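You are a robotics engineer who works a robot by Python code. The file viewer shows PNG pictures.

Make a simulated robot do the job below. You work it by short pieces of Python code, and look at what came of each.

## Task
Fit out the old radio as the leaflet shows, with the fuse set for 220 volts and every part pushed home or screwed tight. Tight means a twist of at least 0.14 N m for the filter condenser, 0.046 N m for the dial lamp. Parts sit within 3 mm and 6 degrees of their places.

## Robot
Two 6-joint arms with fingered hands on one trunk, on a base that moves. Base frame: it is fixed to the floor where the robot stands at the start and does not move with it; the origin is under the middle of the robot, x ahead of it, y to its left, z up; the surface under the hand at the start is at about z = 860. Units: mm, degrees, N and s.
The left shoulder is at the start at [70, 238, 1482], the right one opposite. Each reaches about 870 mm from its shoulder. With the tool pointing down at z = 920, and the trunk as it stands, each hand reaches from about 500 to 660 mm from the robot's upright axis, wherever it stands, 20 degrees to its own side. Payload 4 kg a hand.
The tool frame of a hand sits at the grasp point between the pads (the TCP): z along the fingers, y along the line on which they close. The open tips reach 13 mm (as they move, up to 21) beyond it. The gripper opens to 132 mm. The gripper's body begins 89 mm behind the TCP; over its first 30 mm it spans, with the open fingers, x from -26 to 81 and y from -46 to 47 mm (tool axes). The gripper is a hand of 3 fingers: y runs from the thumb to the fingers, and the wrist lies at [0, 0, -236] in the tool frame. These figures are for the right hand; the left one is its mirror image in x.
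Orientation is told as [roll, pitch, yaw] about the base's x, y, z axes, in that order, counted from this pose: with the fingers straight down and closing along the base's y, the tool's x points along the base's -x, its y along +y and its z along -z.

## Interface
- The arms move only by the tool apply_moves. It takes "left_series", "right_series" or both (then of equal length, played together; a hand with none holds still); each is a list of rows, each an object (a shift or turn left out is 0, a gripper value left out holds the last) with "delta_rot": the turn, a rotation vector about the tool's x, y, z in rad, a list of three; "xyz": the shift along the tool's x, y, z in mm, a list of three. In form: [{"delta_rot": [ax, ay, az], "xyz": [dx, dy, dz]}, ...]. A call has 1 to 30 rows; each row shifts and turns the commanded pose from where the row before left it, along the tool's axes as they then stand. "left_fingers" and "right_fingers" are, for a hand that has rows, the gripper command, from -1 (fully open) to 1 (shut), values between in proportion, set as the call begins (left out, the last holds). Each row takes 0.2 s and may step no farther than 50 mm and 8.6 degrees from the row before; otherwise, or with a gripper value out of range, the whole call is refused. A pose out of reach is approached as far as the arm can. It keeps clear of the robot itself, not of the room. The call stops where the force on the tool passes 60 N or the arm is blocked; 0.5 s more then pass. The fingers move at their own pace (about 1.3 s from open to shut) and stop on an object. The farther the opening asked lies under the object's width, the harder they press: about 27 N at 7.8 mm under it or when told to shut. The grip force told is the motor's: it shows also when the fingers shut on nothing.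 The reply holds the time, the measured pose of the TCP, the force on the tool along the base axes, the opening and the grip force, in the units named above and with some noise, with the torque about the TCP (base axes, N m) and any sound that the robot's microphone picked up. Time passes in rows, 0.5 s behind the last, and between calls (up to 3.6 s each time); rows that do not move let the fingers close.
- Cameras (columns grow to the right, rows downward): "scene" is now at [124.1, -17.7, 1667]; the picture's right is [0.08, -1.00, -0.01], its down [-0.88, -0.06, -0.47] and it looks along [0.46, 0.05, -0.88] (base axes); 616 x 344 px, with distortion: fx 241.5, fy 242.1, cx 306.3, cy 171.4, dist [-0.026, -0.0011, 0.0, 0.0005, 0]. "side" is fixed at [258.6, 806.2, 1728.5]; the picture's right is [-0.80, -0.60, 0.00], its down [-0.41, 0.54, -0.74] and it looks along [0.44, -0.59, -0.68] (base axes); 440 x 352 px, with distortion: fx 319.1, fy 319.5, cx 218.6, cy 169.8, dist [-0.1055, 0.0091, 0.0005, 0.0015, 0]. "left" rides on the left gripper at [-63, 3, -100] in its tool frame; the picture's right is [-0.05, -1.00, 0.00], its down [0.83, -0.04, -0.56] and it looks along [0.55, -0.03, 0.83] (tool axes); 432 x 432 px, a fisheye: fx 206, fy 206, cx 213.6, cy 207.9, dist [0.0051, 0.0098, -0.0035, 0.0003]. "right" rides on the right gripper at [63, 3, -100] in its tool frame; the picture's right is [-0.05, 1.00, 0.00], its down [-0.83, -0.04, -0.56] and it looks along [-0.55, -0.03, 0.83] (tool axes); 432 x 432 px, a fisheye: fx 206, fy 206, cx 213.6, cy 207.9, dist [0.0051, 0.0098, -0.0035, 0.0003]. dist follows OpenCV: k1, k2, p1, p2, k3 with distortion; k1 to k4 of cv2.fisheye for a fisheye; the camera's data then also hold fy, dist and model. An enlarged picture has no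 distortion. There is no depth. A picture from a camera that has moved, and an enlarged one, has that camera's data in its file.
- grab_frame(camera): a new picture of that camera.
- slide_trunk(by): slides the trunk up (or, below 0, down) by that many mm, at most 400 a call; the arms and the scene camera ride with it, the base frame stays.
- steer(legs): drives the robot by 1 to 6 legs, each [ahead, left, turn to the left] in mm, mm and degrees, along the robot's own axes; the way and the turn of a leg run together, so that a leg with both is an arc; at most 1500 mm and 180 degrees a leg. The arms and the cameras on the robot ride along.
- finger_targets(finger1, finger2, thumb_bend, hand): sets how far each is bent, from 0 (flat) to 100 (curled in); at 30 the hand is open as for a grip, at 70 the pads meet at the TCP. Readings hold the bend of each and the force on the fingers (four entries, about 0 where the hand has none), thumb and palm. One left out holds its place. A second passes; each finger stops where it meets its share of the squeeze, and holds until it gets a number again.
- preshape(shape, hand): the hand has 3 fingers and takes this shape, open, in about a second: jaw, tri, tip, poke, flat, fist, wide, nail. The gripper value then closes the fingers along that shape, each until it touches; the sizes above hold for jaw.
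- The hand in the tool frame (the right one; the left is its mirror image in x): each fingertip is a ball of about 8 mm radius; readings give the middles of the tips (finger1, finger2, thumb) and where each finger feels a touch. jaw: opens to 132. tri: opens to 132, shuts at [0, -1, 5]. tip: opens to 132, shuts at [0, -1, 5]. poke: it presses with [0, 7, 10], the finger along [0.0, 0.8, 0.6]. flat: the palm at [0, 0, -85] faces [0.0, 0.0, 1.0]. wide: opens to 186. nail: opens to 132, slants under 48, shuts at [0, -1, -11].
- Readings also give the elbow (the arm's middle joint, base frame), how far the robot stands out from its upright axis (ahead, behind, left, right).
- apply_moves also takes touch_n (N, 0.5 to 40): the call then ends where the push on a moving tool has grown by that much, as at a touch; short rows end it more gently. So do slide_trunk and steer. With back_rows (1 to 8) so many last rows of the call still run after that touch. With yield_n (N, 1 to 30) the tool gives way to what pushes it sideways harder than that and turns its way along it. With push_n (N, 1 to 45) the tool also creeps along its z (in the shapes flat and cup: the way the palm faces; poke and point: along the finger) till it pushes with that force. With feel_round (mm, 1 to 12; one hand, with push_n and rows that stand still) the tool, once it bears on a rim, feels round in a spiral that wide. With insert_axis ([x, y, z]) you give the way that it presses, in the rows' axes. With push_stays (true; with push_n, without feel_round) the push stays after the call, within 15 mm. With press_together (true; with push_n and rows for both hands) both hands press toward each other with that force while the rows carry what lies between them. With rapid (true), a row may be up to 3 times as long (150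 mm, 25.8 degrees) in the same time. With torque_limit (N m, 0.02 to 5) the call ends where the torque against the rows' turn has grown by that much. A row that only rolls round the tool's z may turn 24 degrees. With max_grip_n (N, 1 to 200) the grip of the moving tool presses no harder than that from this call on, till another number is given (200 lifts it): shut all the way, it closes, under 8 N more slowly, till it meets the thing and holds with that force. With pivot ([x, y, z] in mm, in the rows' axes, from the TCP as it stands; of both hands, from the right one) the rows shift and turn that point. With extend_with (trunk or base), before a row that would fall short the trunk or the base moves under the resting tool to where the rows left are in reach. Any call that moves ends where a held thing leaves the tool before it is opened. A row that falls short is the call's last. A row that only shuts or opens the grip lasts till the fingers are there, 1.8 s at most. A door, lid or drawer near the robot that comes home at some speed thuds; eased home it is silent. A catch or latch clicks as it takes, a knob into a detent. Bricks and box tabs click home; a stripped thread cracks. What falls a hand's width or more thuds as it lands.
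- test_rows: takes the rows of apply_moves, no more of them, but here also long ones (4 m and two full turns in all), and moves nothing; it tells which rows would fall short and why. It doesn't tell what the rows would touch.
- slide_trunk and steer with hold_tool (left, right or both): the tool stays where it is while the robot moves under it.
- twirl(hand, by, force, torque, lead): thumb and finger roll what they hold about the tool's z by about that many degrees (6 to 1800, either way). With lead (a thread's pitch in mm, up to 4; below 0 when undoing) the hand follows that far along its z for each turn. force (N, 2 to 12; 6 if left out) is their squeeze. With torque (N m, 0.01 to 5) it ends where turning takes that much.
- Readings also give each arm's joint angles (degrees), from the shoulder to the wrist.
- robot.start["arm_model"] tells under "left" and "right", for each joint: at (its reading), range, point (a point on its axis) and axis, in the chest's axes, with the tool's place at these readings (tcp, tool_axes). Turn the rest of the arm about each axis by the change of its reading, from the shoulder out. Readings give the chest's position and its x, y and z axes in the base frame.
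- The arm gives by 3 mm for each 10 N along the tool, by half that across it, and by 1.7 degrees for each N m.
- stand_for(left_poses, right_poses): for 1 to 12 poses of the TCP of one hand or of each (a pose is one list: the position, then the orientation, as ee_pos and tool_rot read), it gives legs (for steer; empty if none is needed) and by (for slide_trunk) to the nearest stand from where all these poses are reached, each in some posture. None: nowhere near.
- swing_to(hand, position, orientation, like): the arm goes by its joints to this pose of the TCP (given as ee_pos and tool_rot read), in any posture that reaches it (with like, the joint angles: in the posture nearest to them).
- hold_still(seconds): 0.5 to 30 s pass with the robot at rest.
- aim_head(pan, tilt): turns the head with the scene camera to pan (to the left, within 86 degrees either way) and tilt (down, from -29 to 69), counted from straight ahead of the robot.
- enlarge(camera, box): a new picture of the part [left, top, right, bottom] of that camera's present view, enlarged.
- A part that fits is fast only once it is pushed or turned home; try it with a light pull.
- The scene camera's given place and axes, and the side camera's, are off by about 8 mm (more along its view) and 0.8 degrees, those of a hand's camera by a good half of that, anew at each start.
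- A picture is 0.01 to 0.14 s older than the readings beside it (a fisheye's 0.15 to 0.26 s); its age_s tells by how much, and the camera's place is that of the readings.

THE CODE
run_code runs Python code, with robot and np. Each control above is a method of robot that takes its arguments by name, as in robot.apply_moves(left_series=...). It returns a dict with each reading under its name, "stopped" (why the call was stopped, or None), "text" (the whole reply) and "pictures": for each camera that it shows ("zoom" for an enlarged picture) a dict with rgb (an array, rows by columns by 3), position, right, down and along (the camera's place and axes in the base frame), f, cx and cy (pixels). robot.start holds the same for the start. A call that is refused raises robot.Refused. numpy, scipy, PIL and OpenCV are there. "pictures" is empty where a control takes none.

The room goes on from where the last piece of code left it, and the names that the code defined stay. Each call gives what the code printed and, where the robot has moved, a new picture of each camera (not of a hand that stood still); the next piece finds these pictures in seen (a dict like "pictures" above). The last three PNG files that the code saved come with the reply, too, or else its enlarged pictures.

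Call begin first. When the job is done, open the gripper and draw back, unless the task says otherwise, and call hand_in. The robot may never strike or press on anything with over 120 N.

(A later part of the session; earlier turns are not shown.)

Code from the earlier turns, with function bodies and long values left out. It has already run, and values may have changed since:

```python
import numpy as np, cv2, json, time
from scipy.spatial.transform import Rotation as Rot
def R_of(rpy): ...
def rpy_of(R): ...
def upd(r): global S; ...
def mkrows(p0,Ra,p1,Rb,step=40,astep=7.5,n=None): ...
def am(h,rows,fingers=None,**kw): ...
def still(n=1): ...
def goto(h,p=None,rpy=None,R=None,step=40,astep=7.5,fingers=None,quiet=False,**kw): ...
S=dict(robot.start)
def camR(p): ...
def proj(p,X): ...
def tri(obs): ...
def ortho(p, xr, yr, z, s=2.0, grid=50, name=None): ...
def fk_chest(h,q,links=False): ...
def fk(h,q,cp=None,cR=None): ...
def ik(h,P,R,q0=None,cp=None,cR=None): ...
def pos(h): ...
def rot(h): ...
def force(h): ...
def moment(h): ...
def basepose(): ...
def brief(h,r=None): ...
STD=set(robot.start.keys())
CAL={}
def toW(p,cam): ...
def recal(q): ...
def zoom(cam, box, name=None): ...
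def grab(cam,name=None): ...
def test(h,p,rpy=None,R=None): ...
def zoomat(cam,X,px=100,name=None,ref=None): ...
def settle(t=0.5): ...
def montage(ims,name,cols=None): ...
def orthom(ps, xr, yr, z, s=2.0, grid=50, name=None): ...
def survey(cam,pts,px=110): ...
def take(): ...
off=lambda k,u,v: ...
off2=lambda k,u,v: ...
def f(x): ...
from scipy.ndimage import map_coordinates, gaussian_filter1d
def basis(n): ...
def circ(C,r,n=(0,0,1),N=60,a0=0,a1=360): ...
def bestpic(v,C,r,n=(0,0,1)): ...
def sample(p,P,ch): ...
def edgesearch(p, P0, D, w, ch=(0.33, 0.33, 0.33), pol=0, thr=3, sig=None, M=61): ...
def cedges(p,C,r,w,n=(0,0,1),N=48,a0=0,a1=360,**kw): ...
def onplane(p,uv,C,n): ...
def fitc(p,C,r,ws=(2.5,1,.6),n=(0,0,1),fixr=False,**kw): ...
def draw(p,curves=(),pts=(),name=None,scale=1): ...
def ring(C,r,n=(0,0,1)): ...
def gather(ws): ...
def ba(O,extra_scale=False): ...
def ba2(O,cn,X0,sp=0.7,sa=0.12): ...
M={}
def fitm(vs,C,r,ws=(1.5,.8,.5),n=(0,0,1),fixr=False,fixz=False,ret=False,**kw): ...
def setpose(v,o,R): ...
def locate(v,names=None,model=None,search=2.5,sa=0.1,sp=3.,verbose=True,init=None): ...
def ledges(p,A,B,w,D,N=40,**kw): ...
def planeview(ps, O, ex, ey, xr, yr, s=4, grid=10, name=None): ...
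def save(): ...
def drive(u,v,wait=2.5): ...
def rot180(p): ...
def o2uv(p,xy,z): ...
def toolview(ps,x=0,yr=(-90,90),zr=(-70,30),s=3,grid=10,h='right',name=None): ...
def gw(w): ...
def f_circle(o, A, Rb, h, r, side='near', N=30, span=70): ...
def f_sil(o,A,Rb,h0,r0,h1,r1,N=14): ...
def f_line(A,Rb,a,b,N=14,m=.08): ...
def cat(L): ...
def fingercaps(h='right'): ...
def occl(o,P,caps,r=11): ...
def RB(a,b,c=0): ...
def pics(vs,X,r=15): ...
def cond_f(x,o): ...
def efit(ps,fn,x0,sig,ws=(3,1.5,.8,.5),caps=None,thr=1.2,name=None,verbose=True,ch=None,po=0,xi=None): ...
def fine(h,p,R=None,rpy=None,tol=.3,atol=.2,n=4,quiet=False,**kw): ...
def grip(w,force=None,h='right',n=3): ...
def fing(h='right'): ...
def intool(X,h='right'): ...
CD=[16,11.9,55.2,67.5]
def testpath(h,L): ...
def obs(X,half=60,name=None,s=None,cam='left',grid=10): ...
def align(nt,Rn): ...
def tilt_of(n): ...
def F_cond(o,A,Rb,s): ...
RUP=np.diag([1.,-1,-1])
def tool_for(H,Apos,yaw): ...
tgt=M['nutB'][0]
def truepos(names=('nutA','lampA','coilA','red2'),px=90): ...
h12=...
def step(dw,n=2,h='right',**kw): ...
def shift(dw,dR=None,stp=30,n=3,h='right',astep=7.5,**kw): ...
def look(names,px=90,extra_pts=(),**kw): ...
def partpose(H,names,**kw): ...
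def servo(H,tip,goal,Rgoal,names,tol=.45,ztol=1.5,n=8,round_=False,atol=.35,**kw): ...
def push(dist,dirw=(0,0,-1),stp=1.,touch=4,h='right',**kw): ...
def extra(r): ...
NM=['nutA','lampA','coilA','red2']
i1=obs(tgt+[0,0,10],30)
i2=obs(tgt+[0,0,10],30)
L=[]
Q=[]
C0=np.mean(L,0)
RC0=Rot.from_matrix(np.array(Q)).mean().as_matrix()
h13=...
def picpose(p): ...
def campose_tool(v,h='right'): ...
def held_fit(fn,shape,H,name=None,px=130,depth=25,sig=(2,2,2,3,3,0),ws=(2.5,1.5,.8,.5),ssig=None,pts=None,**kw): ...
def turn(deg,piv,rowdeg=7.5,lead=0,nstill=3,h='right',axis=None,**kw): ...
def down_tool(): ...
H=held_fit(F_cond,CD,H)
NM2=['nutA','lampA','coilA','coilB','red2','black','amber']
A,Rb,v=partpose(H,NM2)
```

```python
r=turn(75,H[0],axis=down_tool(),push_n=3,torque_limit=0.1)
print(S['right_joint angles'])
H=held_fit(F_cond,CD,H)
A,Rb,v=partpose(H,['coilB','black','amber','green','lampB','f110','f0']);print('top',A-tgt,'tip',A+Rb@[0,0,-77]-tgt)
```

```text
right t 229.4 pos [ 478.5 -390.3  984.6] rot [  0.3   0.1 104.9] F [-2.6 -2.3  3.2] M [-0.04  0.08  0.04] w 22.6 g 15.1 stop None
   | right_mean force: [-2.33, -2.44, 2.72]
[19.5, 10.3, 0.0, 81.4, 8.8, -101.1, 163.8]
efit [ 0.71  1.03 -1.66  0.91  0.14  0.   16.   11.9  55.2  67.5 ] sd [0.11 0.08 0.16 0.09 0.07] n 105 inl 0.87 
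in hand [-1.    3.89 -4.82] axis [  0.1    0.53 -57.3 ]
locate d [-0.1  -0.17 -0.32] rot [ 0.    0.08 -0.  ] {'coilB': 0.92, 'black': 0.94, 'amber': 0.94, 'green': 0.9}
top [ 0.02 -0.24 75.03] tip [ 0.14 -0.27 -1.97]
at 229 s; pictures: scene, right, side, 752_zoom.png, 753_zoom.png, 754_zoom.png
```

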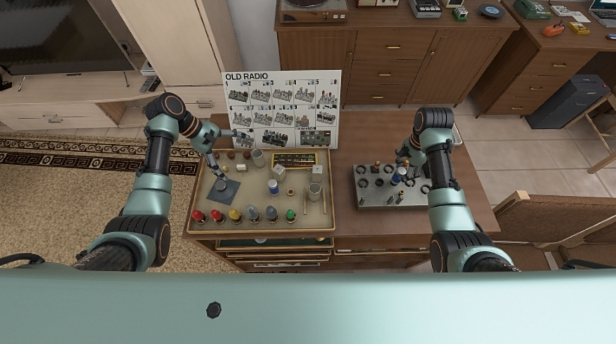

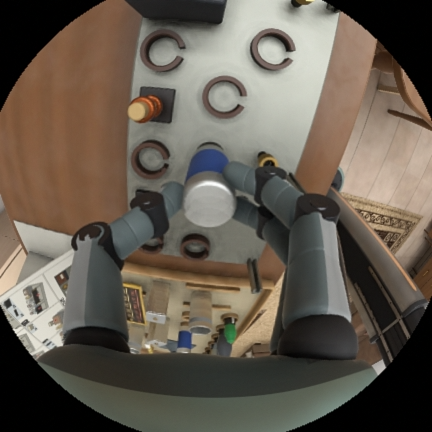

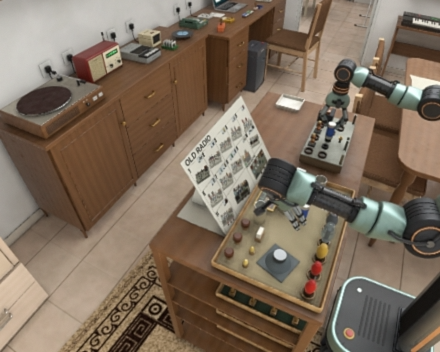

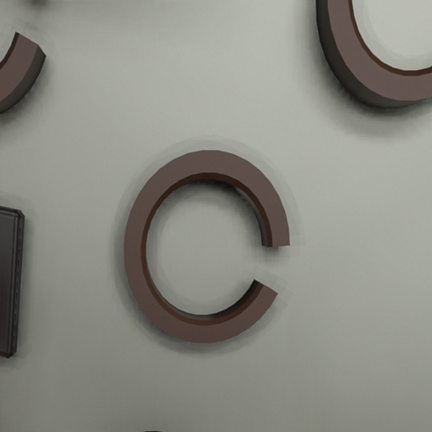

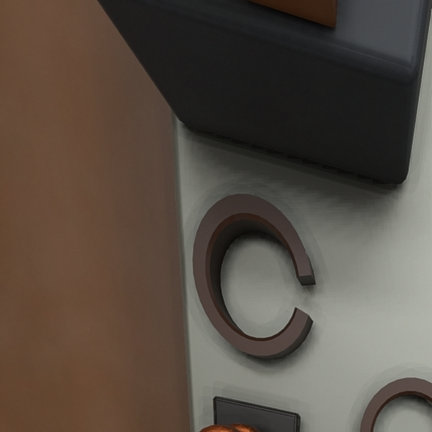

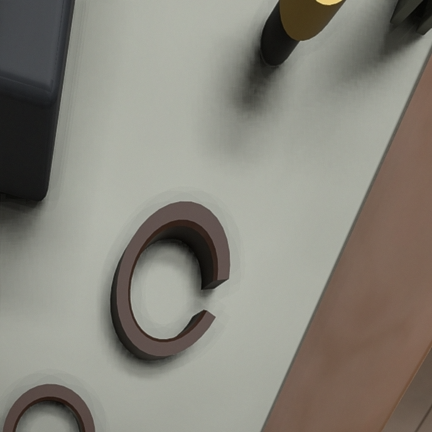

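```python
i1=obs(tgt+[0,0,10],30)
r=push(4,dirw=(0,0,1),stp=.5,touch=5.5)
settle(.5);brief('right')
i2=obs(tgt+[0,0,10],30);montage([i1,i2],'a.png')
```

```text
right t 231.7 pos [ 478.2 -390.8  987. ] rot [  0.4   0.1 104.7] F [ 1.2 -1.2 -3.7] M [-0.06  0.03  0.  ] w 22.5 g 14.7 stop stopped in row 9 (right hand): the force on the tool changed by as much as was asked; the commanded pose now lies on the row's line, as far along as the tool got
   | stopped in row 9 (right hand): the force on the tool changed by as much as was asked; the commanded pose now lies on the row's line, as far along as the tool got
right t 232.2 pos [ 478.3 -390.9  987. ] rot [  0.4  -0.  104.7] F [ 0.7 -0.8 -3.8] M [0.   0.   0.07] w 22.5 g 14.9 stop None
at 232 s; pictures: scene, side, a.png
```

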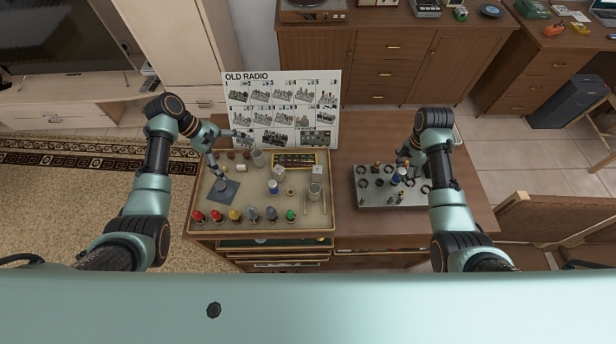

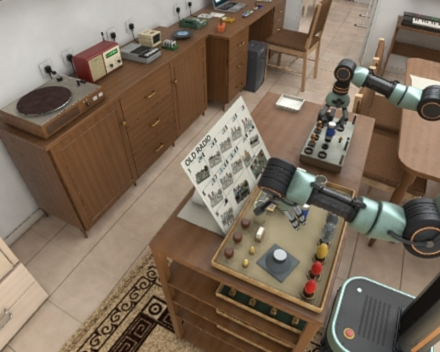

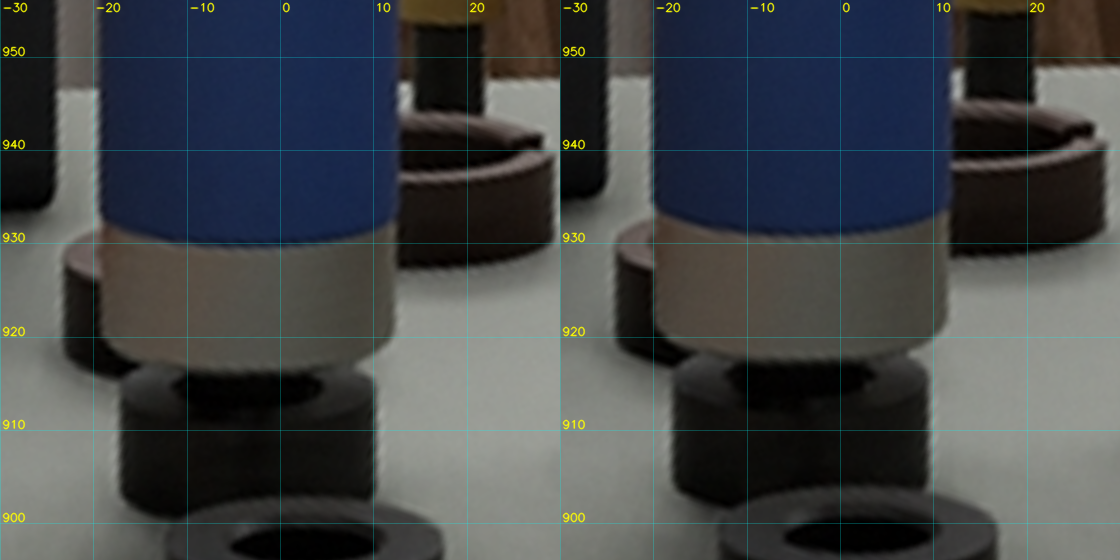

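```python
h14=r'''
def j7(): return S['right_joint angles'][6]
def roll(deg,rowdeg=20,nstill=2,lead=0,fingers=None,**kw):
    n=int(np.ceil(abs(deg)/rowdeg));rows=[{'delta_rot':[0,0,np.radians(deg)/n],'xyz':[0,0,lead*deg/360/n]}]*n
    while len(rows)>30:
        r=am('right',rows[:30],fingers,**kw);rows=rows[30:]
        if r['stopped']: return r
    return am('right',rows+still(min(nstill,30-len(rows))),fingers,**kw)
def toolpose(names,**kw):
    v,d=look(list(names),verbose=False,**kw);return picpose(v[0])
def tservo(goal,names,Rg=None,tol=.7,ztol=1.2,n=5,**kw):
    for i in range(n):
        P,R=toolpose(names,**kw);e=np.array(goal)-P
        rv=np.cross(R[:,2],[0,0,-1.]) if Rg is None else Rot.from_matrix(Rg@R.T).as_rotvec()
        print(' tservo',e.round(2),np.degrees(rv).round(2))
        if np.linalg.norm(e[:2])<tol and abs(e[2])<ztol and np.degrees(np.linalg.norm(rv))<.3: return True
        if i==n-1: return False
        r=shift(e*(1 if np.linalg.norm(e)>2.5 else .6),Rot.from_rotvec(rv*(np.degrees(np.linalg.norm(rv))>.2)).as_matrix(),stp=10,n=5)
        if r['stopped']: brief('right');return False
'''
open('/workdir/h14.py','w').write(h14);exec(h14)
step([0,0,-1.2]);grip(42,n=4);brief('right');fing()
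ALLN=['nutA','lampA','coilA','coilB','red2','black','amber','green','blue']
r=roll(-165-j7(),touch_n=4);brief('right');extra(r);print(j7())
tservo(tgt+[0,0,69.5],ALLN)
r=grip(None,15,n=6);brief('right');fing()
```

```text
right t 234.6 pos [ 477.9 -390.1  986.5] rot [  0.3   0.  104.8] F [-0.9  0.   0.2] M [ 0.    0.01 -0.01] w 40.5 g 0.1 stop None
tip w 40.5 bend [57.0, 57.0, 58.0] tips [[11.9, 29.6, 5.2], [-12.0, 28.8, 4.7], [-0.2, -29.5, 5.6]] ff [0.0, 0.1, 0.0, 0.1, 0.0, 0.1] g 0.1
right t 238.6 pos [ 478.2 -389.8  986.9] rot [ 0.2  0.4 73.7] F [-0.2  0.9  0.3] M [-0.03  0.01  0.02] w 40.5 g 0.1 stop None
   | right_mean force: [0.01, 0.13, -0.08]
-164.9
 tservo [-3.61  0.44 -1.44] [ 0.26 -0.44  0.  ]
 tservo [-0.42  0.12 -0.27] [ 0.16 -0.02  0.  ]
right t 241.9 pos [ 473.4 -390.5  983.6] rot [-0.1  0.2 73.5] F [-0.6  0.2  0.2] M [-0.01  0.03 -0.03] w 24.6 g 14.9 stop None
tip w 24.6 bend [65.0, 64.0, 61.0] tips [[12.4, 16.7, 5.0], [-11.4, 17.8, 4.7], [-0.6, -23.5, 4.0]] ff [6.4, 7.0, 0.0, 0.0, 13.1, 0.0] g 14.9
at 242 s; pictures: scene, right, side, 784_zoom.png, 785_zoom.png, 786_zoom.png
```

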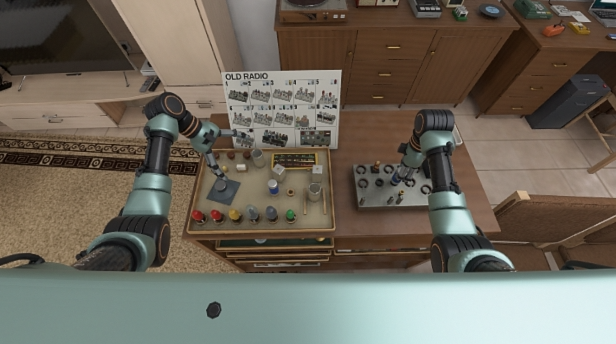

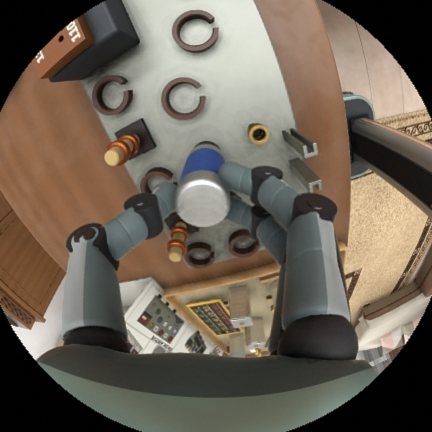

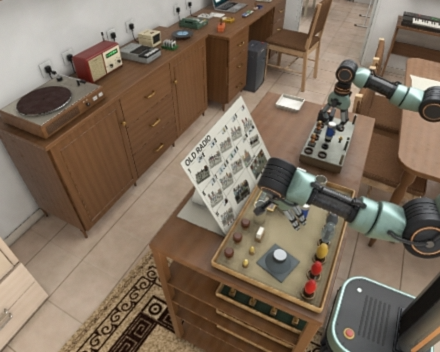

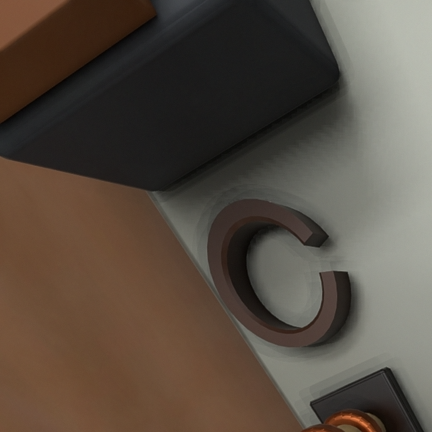

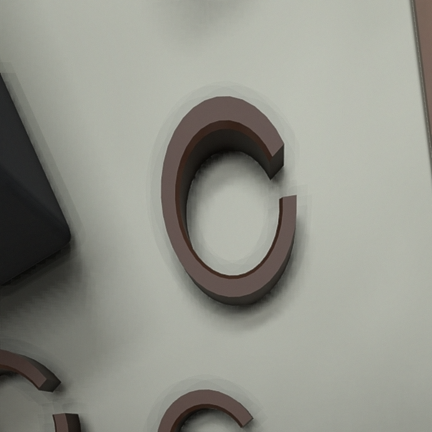

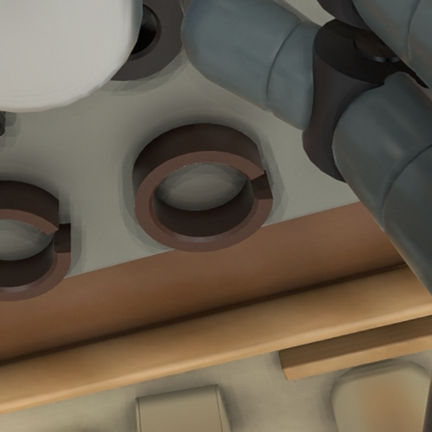

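```python
for k in range(2):
    r=roll(165,rowdeg=6,push_n=2,torque_limit=0.09);brief('right');extra(r);print(j7())
    if r['stopped']: break
fing()
obs(tgt+[0,0,10],30,'a.png');
```

```text
right t 248.3 pos [ 474.8 -387.6  983.7] rot [  0.2   0.1 -91.5] F [3.7 3.1 2.7] M [-0.02 -0.04  0.05] w 24.7 g 15.0 stop None
   | right_mean force: [2.48, 4.18, 1.73]
0.3
right t 254.5 pos [ 475.1 -390.1  982.3] rot [ -0.1   0.1 103.7] F [ 0.5 -0.5  2.1] M [-0.01 -0.04  0.02] w 25.4 g 14.9 stop None
   | right_mean force: [1.07, -1.57, 2.24]
165.1
tip w 25.4 bend [65.0, 65.0, 61.0] tips [[12.0, 15.8, 5.1], [-11.5, 17.0, 4.6], [0.5, -23.1, 4.8]] ff [8.5, 8.3, 0.0, 0.0, 14.3, 0.1] g 14.9
at 255 s; pictures: scene, right, side, a.png
```

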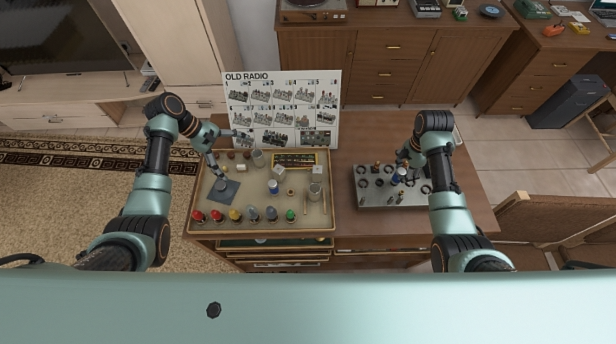

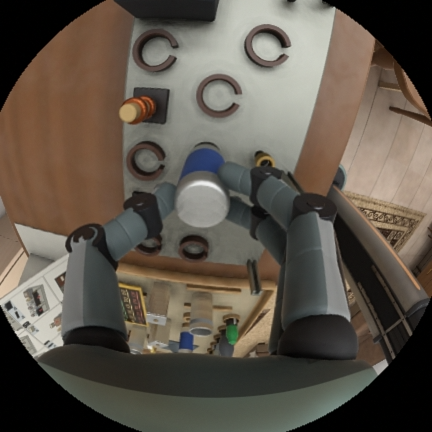

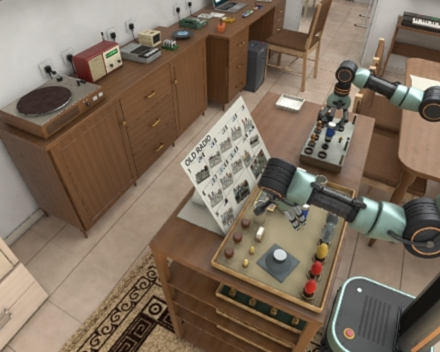

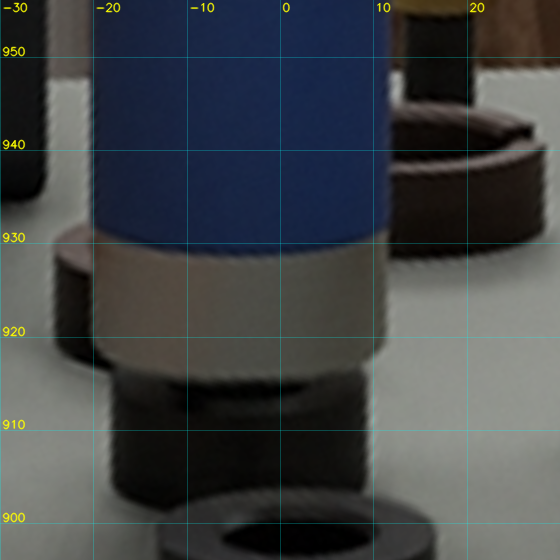

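```python
def mz(n=12,h='right'):
    L=[]
    for i in range(n):
        upd(robot.hold_still(seconds=.5));L.append(moment(h))
    L=np.array(L);print(' moment',L.mean(0).round(3),'+-',(L.std(0)/np.sqrt(n)).round(3),'F',force(h).round(1),'j7',j7());return L.mean(0)
def stroke(tl=.09,wopen=42,gf=15,pn=2,jlo=-165,jhi=165,rowdeg=6):
    grip(wopen,n=4)
    r=roll(jlo-j7(),touch_n=4)
    if r['stopped']: brief('right');extra(r);return True
    grip(None,gf,n=6);brief('right')
    while j7()<jhi-3:
        r=roll(min(27*rowdeg,jhi-j7()),rowdeg=rowdeg,push_n=pn,torque_limit=tl);brief('right');extra(r);print(j7())
        if r['stopped']: return True
    return False
for k in range(3):
    if stroke(): break
mz();fing()
obs(tgt+[0,0,10],30,'a.png');
```

```text
right t 262.8 pos [ 474.5 -390.9  981.9] rot [-0.1 -0.3 73.7] F [0.1 0.8 0.1] M [ 0.02  0.04 -0.01] w 26.0 g 13.0 stop None
right t 268.8 pos [ 475.1 -388.9  979.7] rot [  0.5   0.3 -88.3] F [1.8 4.5 1.5] M [ 0.03  0.01 -0.01] w 25.1 g 15.4 stop None
   | right_mean force: [1.16, 2.9, 2.32]
-2.8
right t 274.8 pos [ 474.5 -389.7  978.6] rot [ -0.2   0.2 109.8] F [ 0.2 -1.4  3.1] M [ 0.01 -0.    0.02] w 25.1 g 14.5 stop None
   | right_mean force: [1.26, -0.69, 2.66]
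159.0
right t 275.6 pos [ 474.3 -389.6  978.6] rot [ -0.1   0.1 104. ] F [ 0.9 -0.9  2.2] M [-0.    0.05  0.04] w 25.1 g 15.3 stop None
   | right_mean force: [1.21, -1.33, 1.49]
164.8
right t 283.8 pos [ 476.4 -389.7  977.7] rot [-0.3 -0.1 73.6] F [ 1.7 -1.5  0.7] M [-0.02  0.01 -0.01] w 25.0 g 15.1 stop None
right t 289.9 pos [ 475.4 -388.7  976. ] rot [  0.3   0.2 -88.4] F [ 1.9  1.9 -0.1] M [-0.01 -0.03  0.02] w 24.9 g 15.5 stop None
   | right_mean force: [1.19, 2.17, 2.37]
-2.7
right t 293.5 pos [ 476.2 -388.7  977.2] rot [  -0.1    0.2 -172. ] F [ 1.5  2.2 -0.3] M [ 0.01  0.01 -0.08] w 24.9 g 15.1 stop stopped in row 16 (right hand): the torque grew by the amount asked; the commanded pose is now the measured one
   | stopped in row 16 (right hand): the torque grew by the amount asked; the commanded pose is now the measured one
80.9
 moment [ 0.01  0.02 -0.07] +- [0.01 0.01 0.  ] F [1.5 3.1 0. ] j7 81.0
tip w 24.9 bend [65.0, 64.0, 62.0] tips [[11.7, 16.8, 4.6], [-11.5, 18.3, 5.0], [0.5, -22.4, 4.2]] ff [7.5, 7.4, 0.0, 0.0, 15.5, 0.0] g 15.4
at 300 s; pictures: scene, right, side, a.png
```

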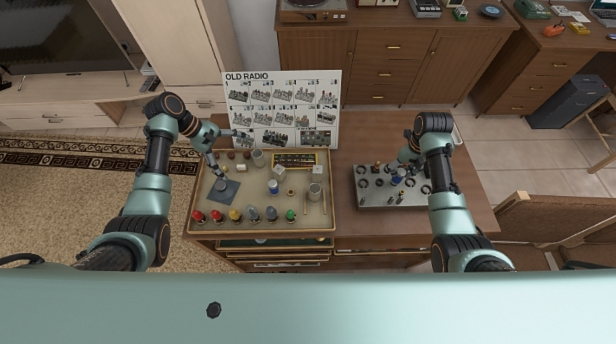

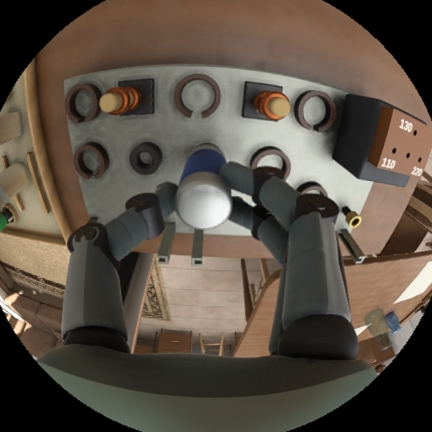

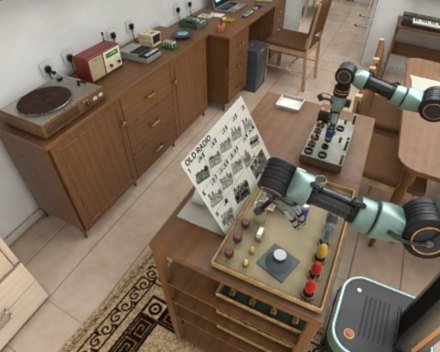

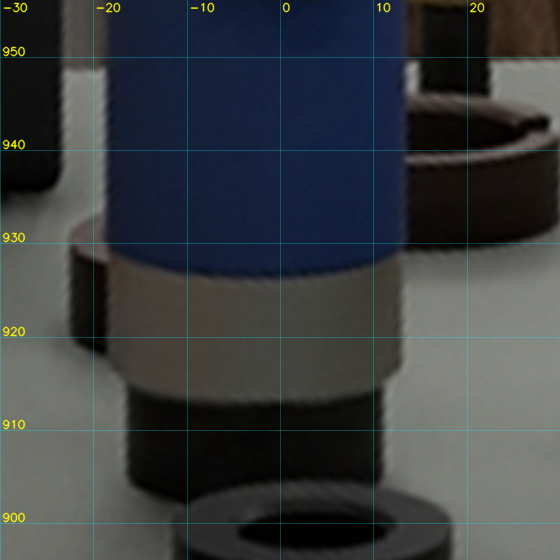

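```python
def mz(n=12,h='right',show=True):
    L=[]
    for i in range(n):
        upd(robot.hold_still(seconds=.5));L.append(moment(h))
    L=np.array(L)
    if show: print(' Mz %.3f +- %.3f'%(L[:,2].mean(),L[:,2].std()/np.sqrt(n)),'Mxy',L[:,:2].mean(0),'F',force(h).round(1),'j7',j7(),'yaw',round(rpy_of(rot(h))[2],1))
    return L[:,2].mean()
def tighten(goal,stp=2,nmax=20,n=8):
    for i in range(nmax):
        r=roll(stp,rowdeg=1,nstill=2);extra(r) if 'mean' not in r['text'] or 'sound' in r['text'] or r['stopped'] else None
        m=mz(n)
        if m>=goal: return m
    return m
tighten(.19,2,15)
fing()
print(r['text'])
```

```text
Mz 0.031 +- 0.006 Mxy [-0.   -0.01] F [2.4 0.4 0.4] j7 82.6 yaw -173.8
 Mz 0.160 +- 0.008 Mxy [0.   0.01] F [0.6 2.5 0.5] j7 84.6 yaw -175.7
 Mz 0.201 +- 0.005 Mxy [0.01 0.  ] F [ 0.2  3.  -0.7] j7 86.0 yaw -177.2
tip w 24.8 bend [65.0, 64.0, 62.0] tips [[12.3, 16.2, 4.5], [-11.5, 18.3, 5.0], [0.5, -22.4, 4.2]] ff [9.2, 5.9, 0.0, 0.0, 14.9, 0.0] g 14.7
t: 254.5
left_ee_pos: [470.8, 223.1, 1037.0]
left_tool_rot: [-15.9, 25.5, 64.7]
left_force: [-0.5, -0.4, -0.6]
left_mean force: [0.08, -0.07, -0.54]
left_moment: [0.02, 0.02, 0.02]
left_width: 131.7
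left_gripper_force: 0.1
left_shape: jaw
left_bend: [30.0, 30.0, 30.0]
left_finger forces: [0.0, 0.0, 0.1, 0.1, 0.0, 0.0]
left_fingertips: [[-12.2, 73.9, 4.3], [12.4, 73.7, 4.5], [-1.0, -75.9, 4.1]]
left_joint angles: [24.7, 15.0, 0.0, 74.3, 44.7, -100.5, 150.8]
left_elbow: [143.3, 279.9, 1212.6]
right_ee_pos: [526.4, -317.4, 982.3]
right_tool_rot: [-0.1, 0.1, 112.0]
right_force: [0.6, -0.4, 2.1]
right_mean force: [1.07, -1.57, 2.24]
right_moment: [0.0, -0.04, 0.02]
right_width: 25.4
right_gripper_force: 14.9
right_shape: tip
right_bend: [65.0, 65.0, 61.0]
right_finger forces: [8.5, 8.3, 0.0, 0.0, 14.3, 0.1]
right_fingertips: [[12.0, 15.8, 5.1], [-11.5, 17.0, 4.6], [0.5, -23.1, 4.8]]
right_touch: [[7.7, 12.6, 5.5], [-9.4, 12.3, 4.4], [-0.3, -17.3, 4.3]]
right_joint angles: [18.2, 10.5, 0.0, 82.5, 9.3, -100.6, 165.1]
right_elbow: [206.6, -339.1, 1195.3]
right joints allow a turn about the tool's z of: [0.0, -330.0]
trunk travel left (down, up): [-927.0, 13.0]
robot x, y, heading: [-29.9, -76.2, 8.8]
stands out: [622.0, 257.0, 384.0, 415.0]
chest position: [-25.7, -92.3, 1484.3]
chest axes: [[0.9883, 0.1526, -0.0025], [-0.1526, 0.9882, 0.0143], [0.0047, -0.0138, 0.9999]]
head pan, tilt: [-0.1, 60.1]
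at 314 s; pictures: scene, right, side
```

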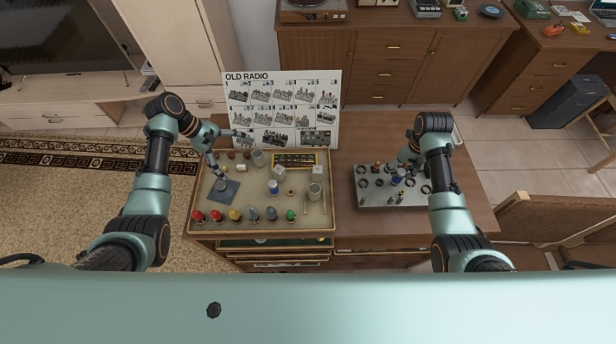

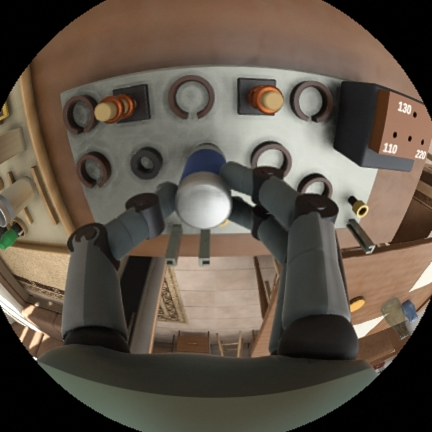

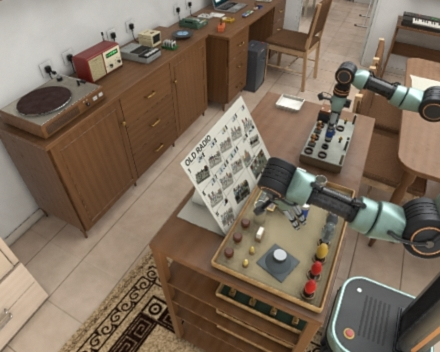

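```python
r=grip(48,n=4);brief('right');extra(r)
mz(6)
shift([0,0,45],stp=15,n=0)
def unwind_to(yaw_j7):
    return roll(yaw_j7-j7())
unwind_to(-90)
goto('right',[495,-400,1055],[0,0,0]);print(j7())
drive(-45,330)
goto('right',[450,40,1040],[0,0,0],quiet=True)
goto('right',[450,38,975],[0,0,0]);settle(1)
v=survey('right',[[450,39.5,920]],110)
x=efit(v[1:],cond_f,[450,39.5,945,0,0]+CD,[3,3,1,0,0,0,0,0,0],ws=(3,1.5,.8,.5),name='a.png',caps=fingercaps())
```

```text
right t 316.0 pos [ 476.4 -390.5  976.5] rot [  -0.4    0.2 -177.6] F [-0.8  0.8 -0.5] M [ 0.05 -0.02  0.02] w 47.6 g 0.0 stop None
   | right_mean force: [-0.17, 0.72, -0.79]
 Mz -0.003 +- 0.010 Mxy [0. 0.] F [ 0.1  0.2 -0.5] j7 86.6 yaw -177.6
right t 324.1 pos [ 495.2 -399.7 1055.1] rot [-0.3  0.1 -0.3] F [-0.2 -0.2  0.1] M [ 0.03 -0.02  0.03] w 47.6 g 0.1 stop None
-90.4
base [-40.57 335.67   0.  ]
right t 331.6 pos [449.5  37.9 976. ] rot [ 0.4 -0.1  0.4] F [-0.3  0.6  0.1] M [0.   0.   0.02] w 47.6 g 0.1 stop None
efit [449.73  39.96 948.32   0.     0.    16.    11.9   55.2   67.5 ] sd [0.04 0.02 0.1 ] n 148 inl 0.93
at 333 s; pictures: scene, right, left, side, a.png
```

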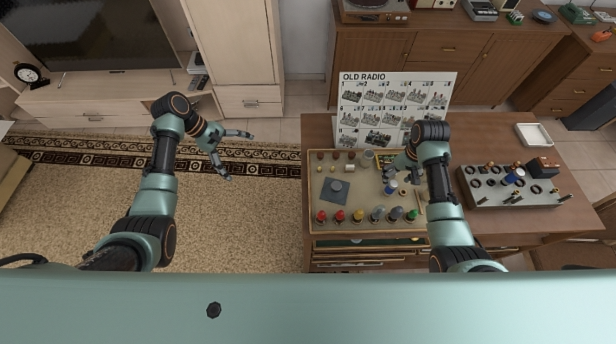

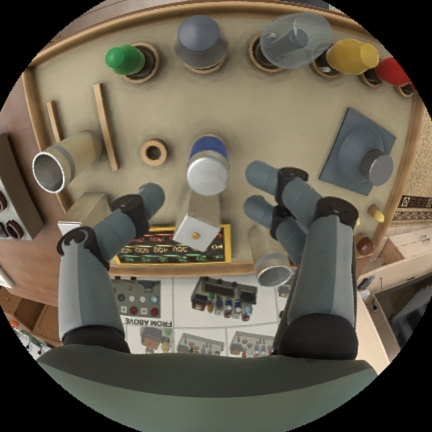

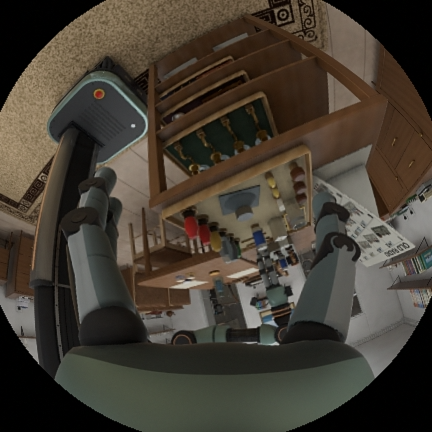

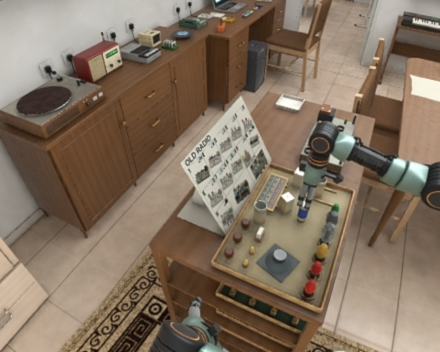

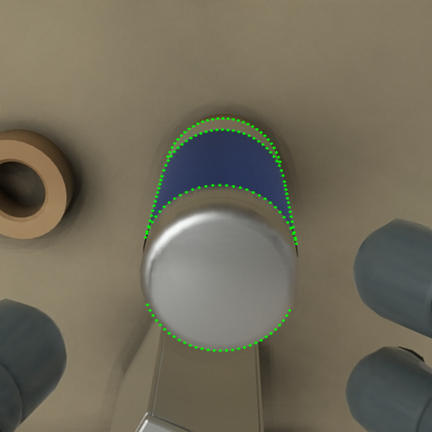

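```python
def rel_goto(p,R=None,rpy=None,n=5,**kw):
    R=(rot('right') if rpy is None else R_of(rpy)) if R is None else R
    r=shift(np.array(p,float)-pos('right'),R@rot('right').T,n=n,**kw);brief('right');extra(r);return r
rel_goto([449.8,39.7,942],rpy=[0,0,0],stp=10,touch_n=5)
r=grip(None,15,n=6);brief('right');fing()
r=am('right',[{'xyz':[0,0,-4]}]*5+still(2));brief('right');extra(r)
goto('right',[455,38,1010],quiet=True)
goto('right',[495,-20,1055],[0,0,-75],quiet=True)
drive(-45,-63)
H=held_fit(F_cond,CD,(np.array([-.5,1,-4.]),RUP.copy()),name='b.png')
tgt=M['nutA'][0]
p,R=tool_for(H,tgt+[0,0,77+10],-75);print(p,test('right',p,R=R))
goto('right',[p[0],p[1],1050],R=R,quiet=True)
rel_goto(p,R,stp=15,touch_n=5);settle(1)
NM=['blue','red1','coilA','red2','lampA']
A,Rb,v=partpose(H,NM);print('tip',A+Rb@[0,0,-77]-tgt,Rb[:,2]*57.3)
obs(tgt+[0,0,40],60,'a.png');
```

```text
right t 335.7 pos [452.1  38.7 942.5] rot [-0.2  0.  -0.1] F [-0.2 -0.3  0. ] M [ 0.    0.01 -0.02] w 47.6 g 0.0 stop None
   | right_mean force: [0.0, 0.2, 0.07]
right t 337.9 pos [452.1  38.8 942.5] rot [-0.2  0.  -0.1] F [ 0.6 -1.1  0.1] M [-0.   -0.01  0.05] w 23.5 g 10.5 stop None
tip w 23.5 bend [62.0, 63.0, 63.0] tips [[12.5, 21.1, 4.9], [-11.7, 18.6, 4.9], [0.0, -20.2, 3.7]] ff [6.0, 4.2, 0.0, 0.1, 10.0, 0.0] g 10.5
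right t 339.4 pos [452.4  39.3 963.3] rot [-0.2  0.  -0.1] F [ 0.6  0.  -1.3] M [ 0.01 -0.05  0.01] w 23.2 g 15.6 stop None
   | right_mean force: [0.01, -0.03, -0.67]
base [-52.28 -61.19   0.1 ]
efit [ 1.86  1.2  -0.47  0.97 -7.7   0.   16.   11.9  55.2  67.5 ] sd [0.15 0.11 0.34 0.29 0.46] n 42 inl 0.81 
in hand [ 1.36  2.2  -4.47] axis [ -7.68   0.97 -56.77]
[ 472.6  -338.1   998.64] every row is in reach
right t 353.9 pos [ 473.7 -339.5  999. ] rot [  1.1  -7.8 -75.1] F [-0.2  0.  -1.6] M [-0.   -0.03 -0.02] w 21.4 g 14.3 stop None
   | right_mean force: [-0.09, -0.13, -0.74]
locate d [-0.29 -1.19  0.93] rot [ 0.09 -0.    0.  ] {'blue': 0.92, 'red1': 0.96, 'coilA': 0.46, 'red2': 0.5, 'lampA': 0.23}
tip [ 0.04 -2.28  9.95] [-0.21  0.08 57.3 ]
at 355 s; pictures: scene, right, left, side, b.png, a.png
```

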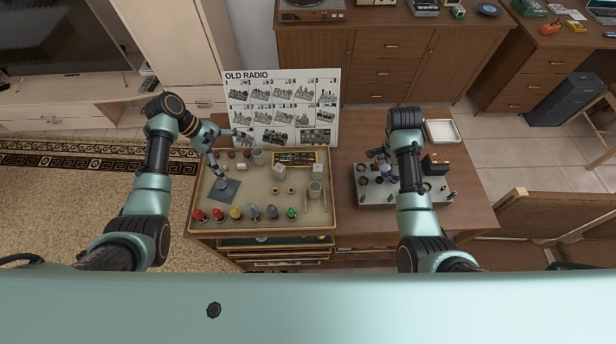

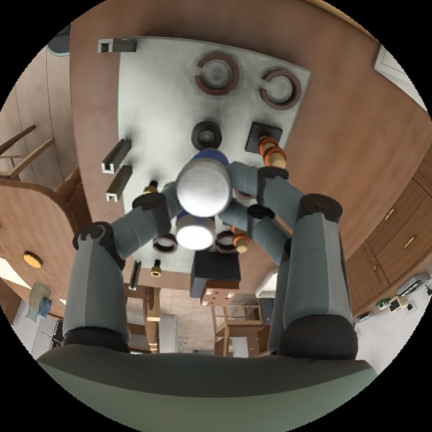

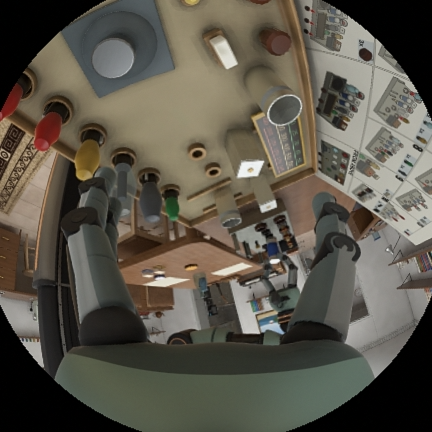

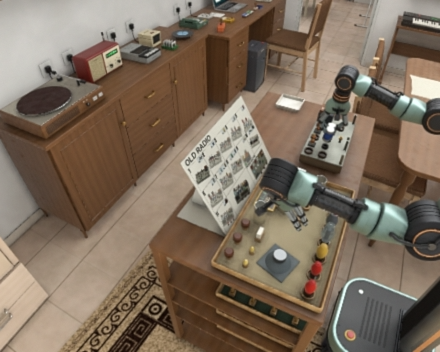

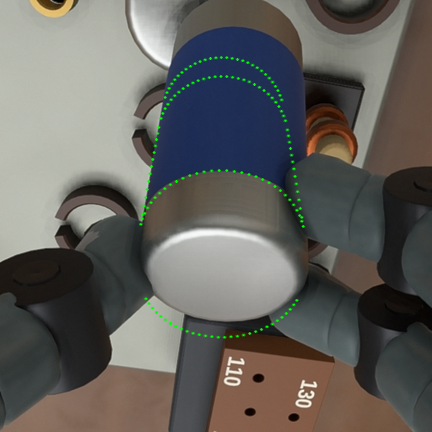

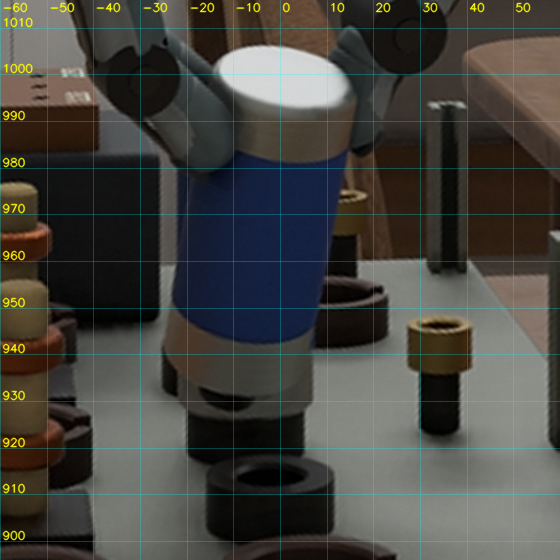

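```python
fing();print(S.get('right_touch'))
shift([0,10,5],stp=5,touch_n=4);brief('right')
a=zoomat('scene',pos('right')-[0,0,35],60)
v=survey('right',[pos('right')-[0,0,20]],130)
P,R=picpose(v[0])
def scorefit(v,fn,cands):
    p=v;im=cv2.GaussianBlur(p['rgb'].astype(np.float32),(0,0),2)
    G=np.minimum(np.sqrt((cv2.Sobel(im,5,1,0)**2+cv2.Sobel(im,5,0,1)**2).sum(2)),50);G=cv2.GaussianBlur(G,(0,0),2)
    sc=[]
    for c in cands:
        uv=proj(p,fn(c,p['position'])[0]);sc.append(map_coordinates(G,[uv[:,1],uv[:,0]],order=1).mean())
    return cands[int(np.argmax(sc))]
def g(x,o):
    Rb=R@RUP@RB(*x[3:6]);return F_cond(o,P+R@x[:3]+Rb[:,2]*9,Rb,CD)
c=scorefit(v[1],g,[np.array([dx,dy,dz,a_,b_,0.]) for dx in(-2,0,2) for dy in (0,1.5,3) for dz in(3,5,7) for a_ in range(-12,13,2) for b_ in range(-24,12,2)]);print(c)
H=(c[:3]+(RUP@RB(*c[3:6]))[:,2]*9,RUP@RB(*c[3:6]))
H=held_fit(F_cond,CD,H,name='b.png',depth=15)
montage([a,obs(tgt+[0,0,40],60,s=3)],'a.png')
```

```text
tip w 20.7 bend [63.0, 67.0, 64.0] tips [[12.0, 20.2, 5.7], [-12.4, 14.2, 4.2], [0.1, -18.2, 3.9]] ff [8.9, 3.5, 0.1, 0.0, 10.9, 0.0] g 15.3
[[11.0, 15.8, 5.2], [-7.3, 10.9, 6.1], [0.7, -14.0, 4.6]]
right t 356.4 pos [ 474.5 -329.  1004.2] rot [  1.1  -7.8 -75.1] F [-0.3 -0.3 -0.2] M [-0.01  0.   -0.01] w 20.7 g 14.6 stop None
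[2. 3. 7. 0. 6. 0.]
efit [-1.32 -1.39  4.81 -1.57 -0.01  0.   16.   11.9  55.2  67.5 ] sd [0.12 0.1  0.25 0.11 0.08] n 91 inl 0.65 
in hand [1.62 1.61 2.86] axis [  5.98  -1.57 -56.97]
at 356 s; pictures: scene, right, side, b.png, a.png
```

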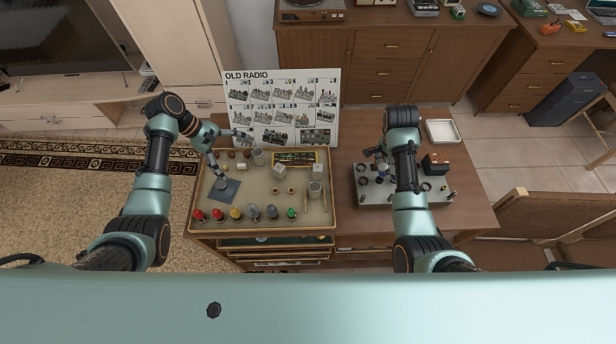

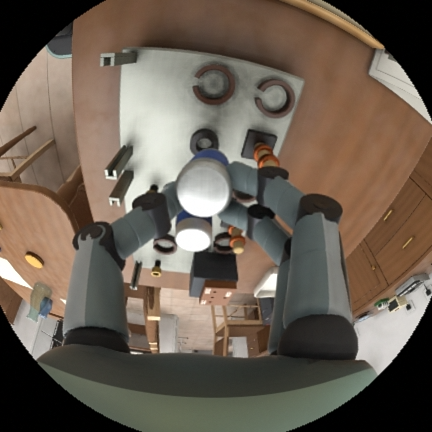

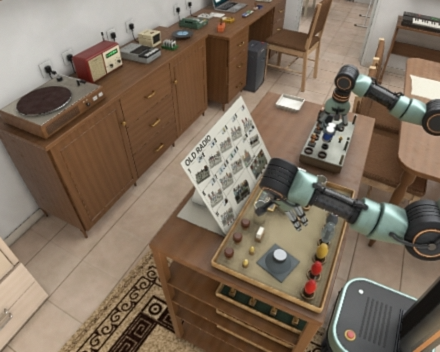

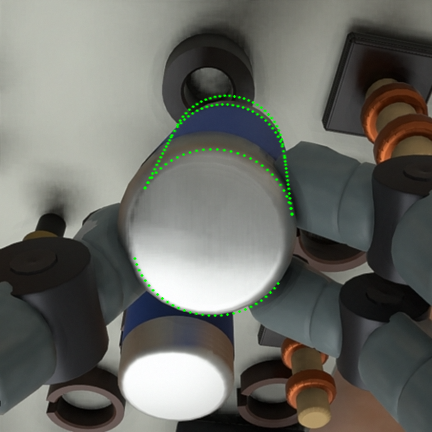

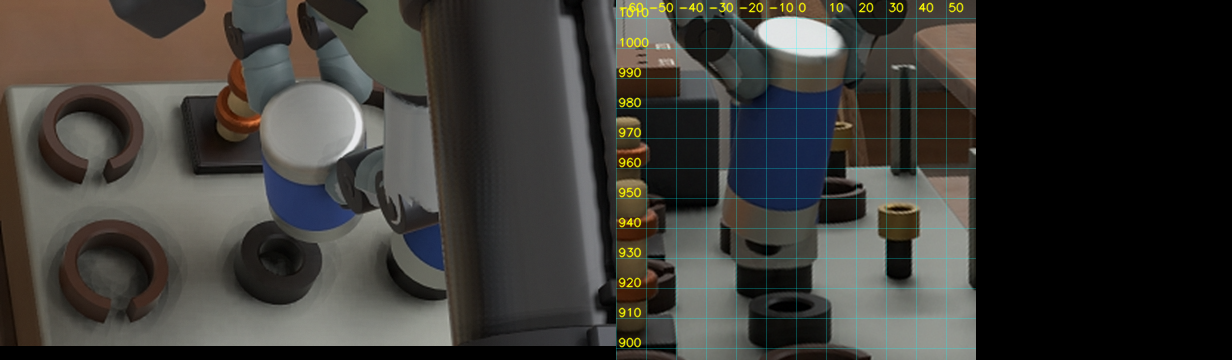

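```python
def side_view(cam,pts,px,names,search=8,init=None,**kw):
    v=survey(cam,pts,px);locate(v,names,search=search,init=init,**kw);return v
vr,d=look(['blue','red1','nutA','coilA'],extra_pts=[pos('right')-[0,0,15]])
vl=side_view('left',[[474,-335,955],[500,-300,916]],72,['blue','red1','nutA','coilA','lampA'],search=8,sp=8,sa=.05)
vs=side_view('scene',[[474,-320,940]],100,['blue','red1','nutA','coilA'],search=16,sp=15,sa=.05)
montage([draw(p,[ring(*M[n][:2]) for n in ('blue','red1','nutA','coilA','lampA')]) for p in (vl[1],vs[1])],'a.png')
P,R=picpose(vr[0])
def g(x,o):
    Rb=RB(x[3],x[4]);return F_cond(o,x[:3]+Rb[:,2]*9,Rb,CD)
c0=P+R@[0,2,5]
cands=[np.r_[c0+[dx,dy,dz],a_,b_] for dx in(-2,0,2) for dy in (-2,0,2) for dz in(-2,0,2) for a_ in range(-24,-5,2) for b_ in range(-14,3,2)]
def scorefit(ps,fn,cands):
    sc=np.zeros(len(cands))
    for p in ps:
        im=cv2.GaussianBlur(p['rgb'].astype(np.float32),(0,0),1.5)
        G=np.minimum(np.sqrt((cv2.Sobel(im,5,1,0)**2+cv2.Sobel(im,5,0,1)**2).sum(2)),50);G=cv2.GaussianBlur(G,(0,0),2)
        for i,c in enumerate(cands):
            uv=proj(p,fn(c,p['position'])[0]);sc[i]+=map_coordinates(G,[uv[:,1],uv[:,0]],order=1).mean()
    return cands[int(np.argmax(sc))]
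ps=[vr[-1],vl[1],vs[1]]
c=scorefit(ps,g,cands);print(c)
x=efit(ps,g,c,[3,3,3,4,4],ws=(2,1.5,.8),caps=fingercaps(),name='b.png',po=.4)
```

```text
locate d [-0.38 -1.06  0.99] rot [ 0.04 -0.05 -0.05] {'blue': 0.83, 'red1': 0.92, 'nutA': 0.73, 'coilA': 0.04}
locate d [-1.85  0.71  1.72] rot [-0.01  0.02 -0.01] {'blue': 0.88, 'red1': 0.92, 'nutA': 0.92, 'coilA': 0.56, 'lampA': 0.71}
locate d [ 0.38 -1.43  1.46] rot [-0.01 -0.01  0.01] {'blue': 0.88, 'red1': 0.92, 'nutA': 0.71, 'coilA': 0.17}
[ 474.7  -328.75  999.24  -12.     -6.  ]
efit [ 472.6  -324.27  999.74  -16.67   -8.24] sd [0.25 0.3  0.3  0.07 0.08] n 307 inl 0.69 ('off', [[0.2, 0.2, 0.0], [-0.3, -0.6, 0.2], [0.1, 0.3, -0.2]])
at 356 s; pictures: a.png, b.png
```

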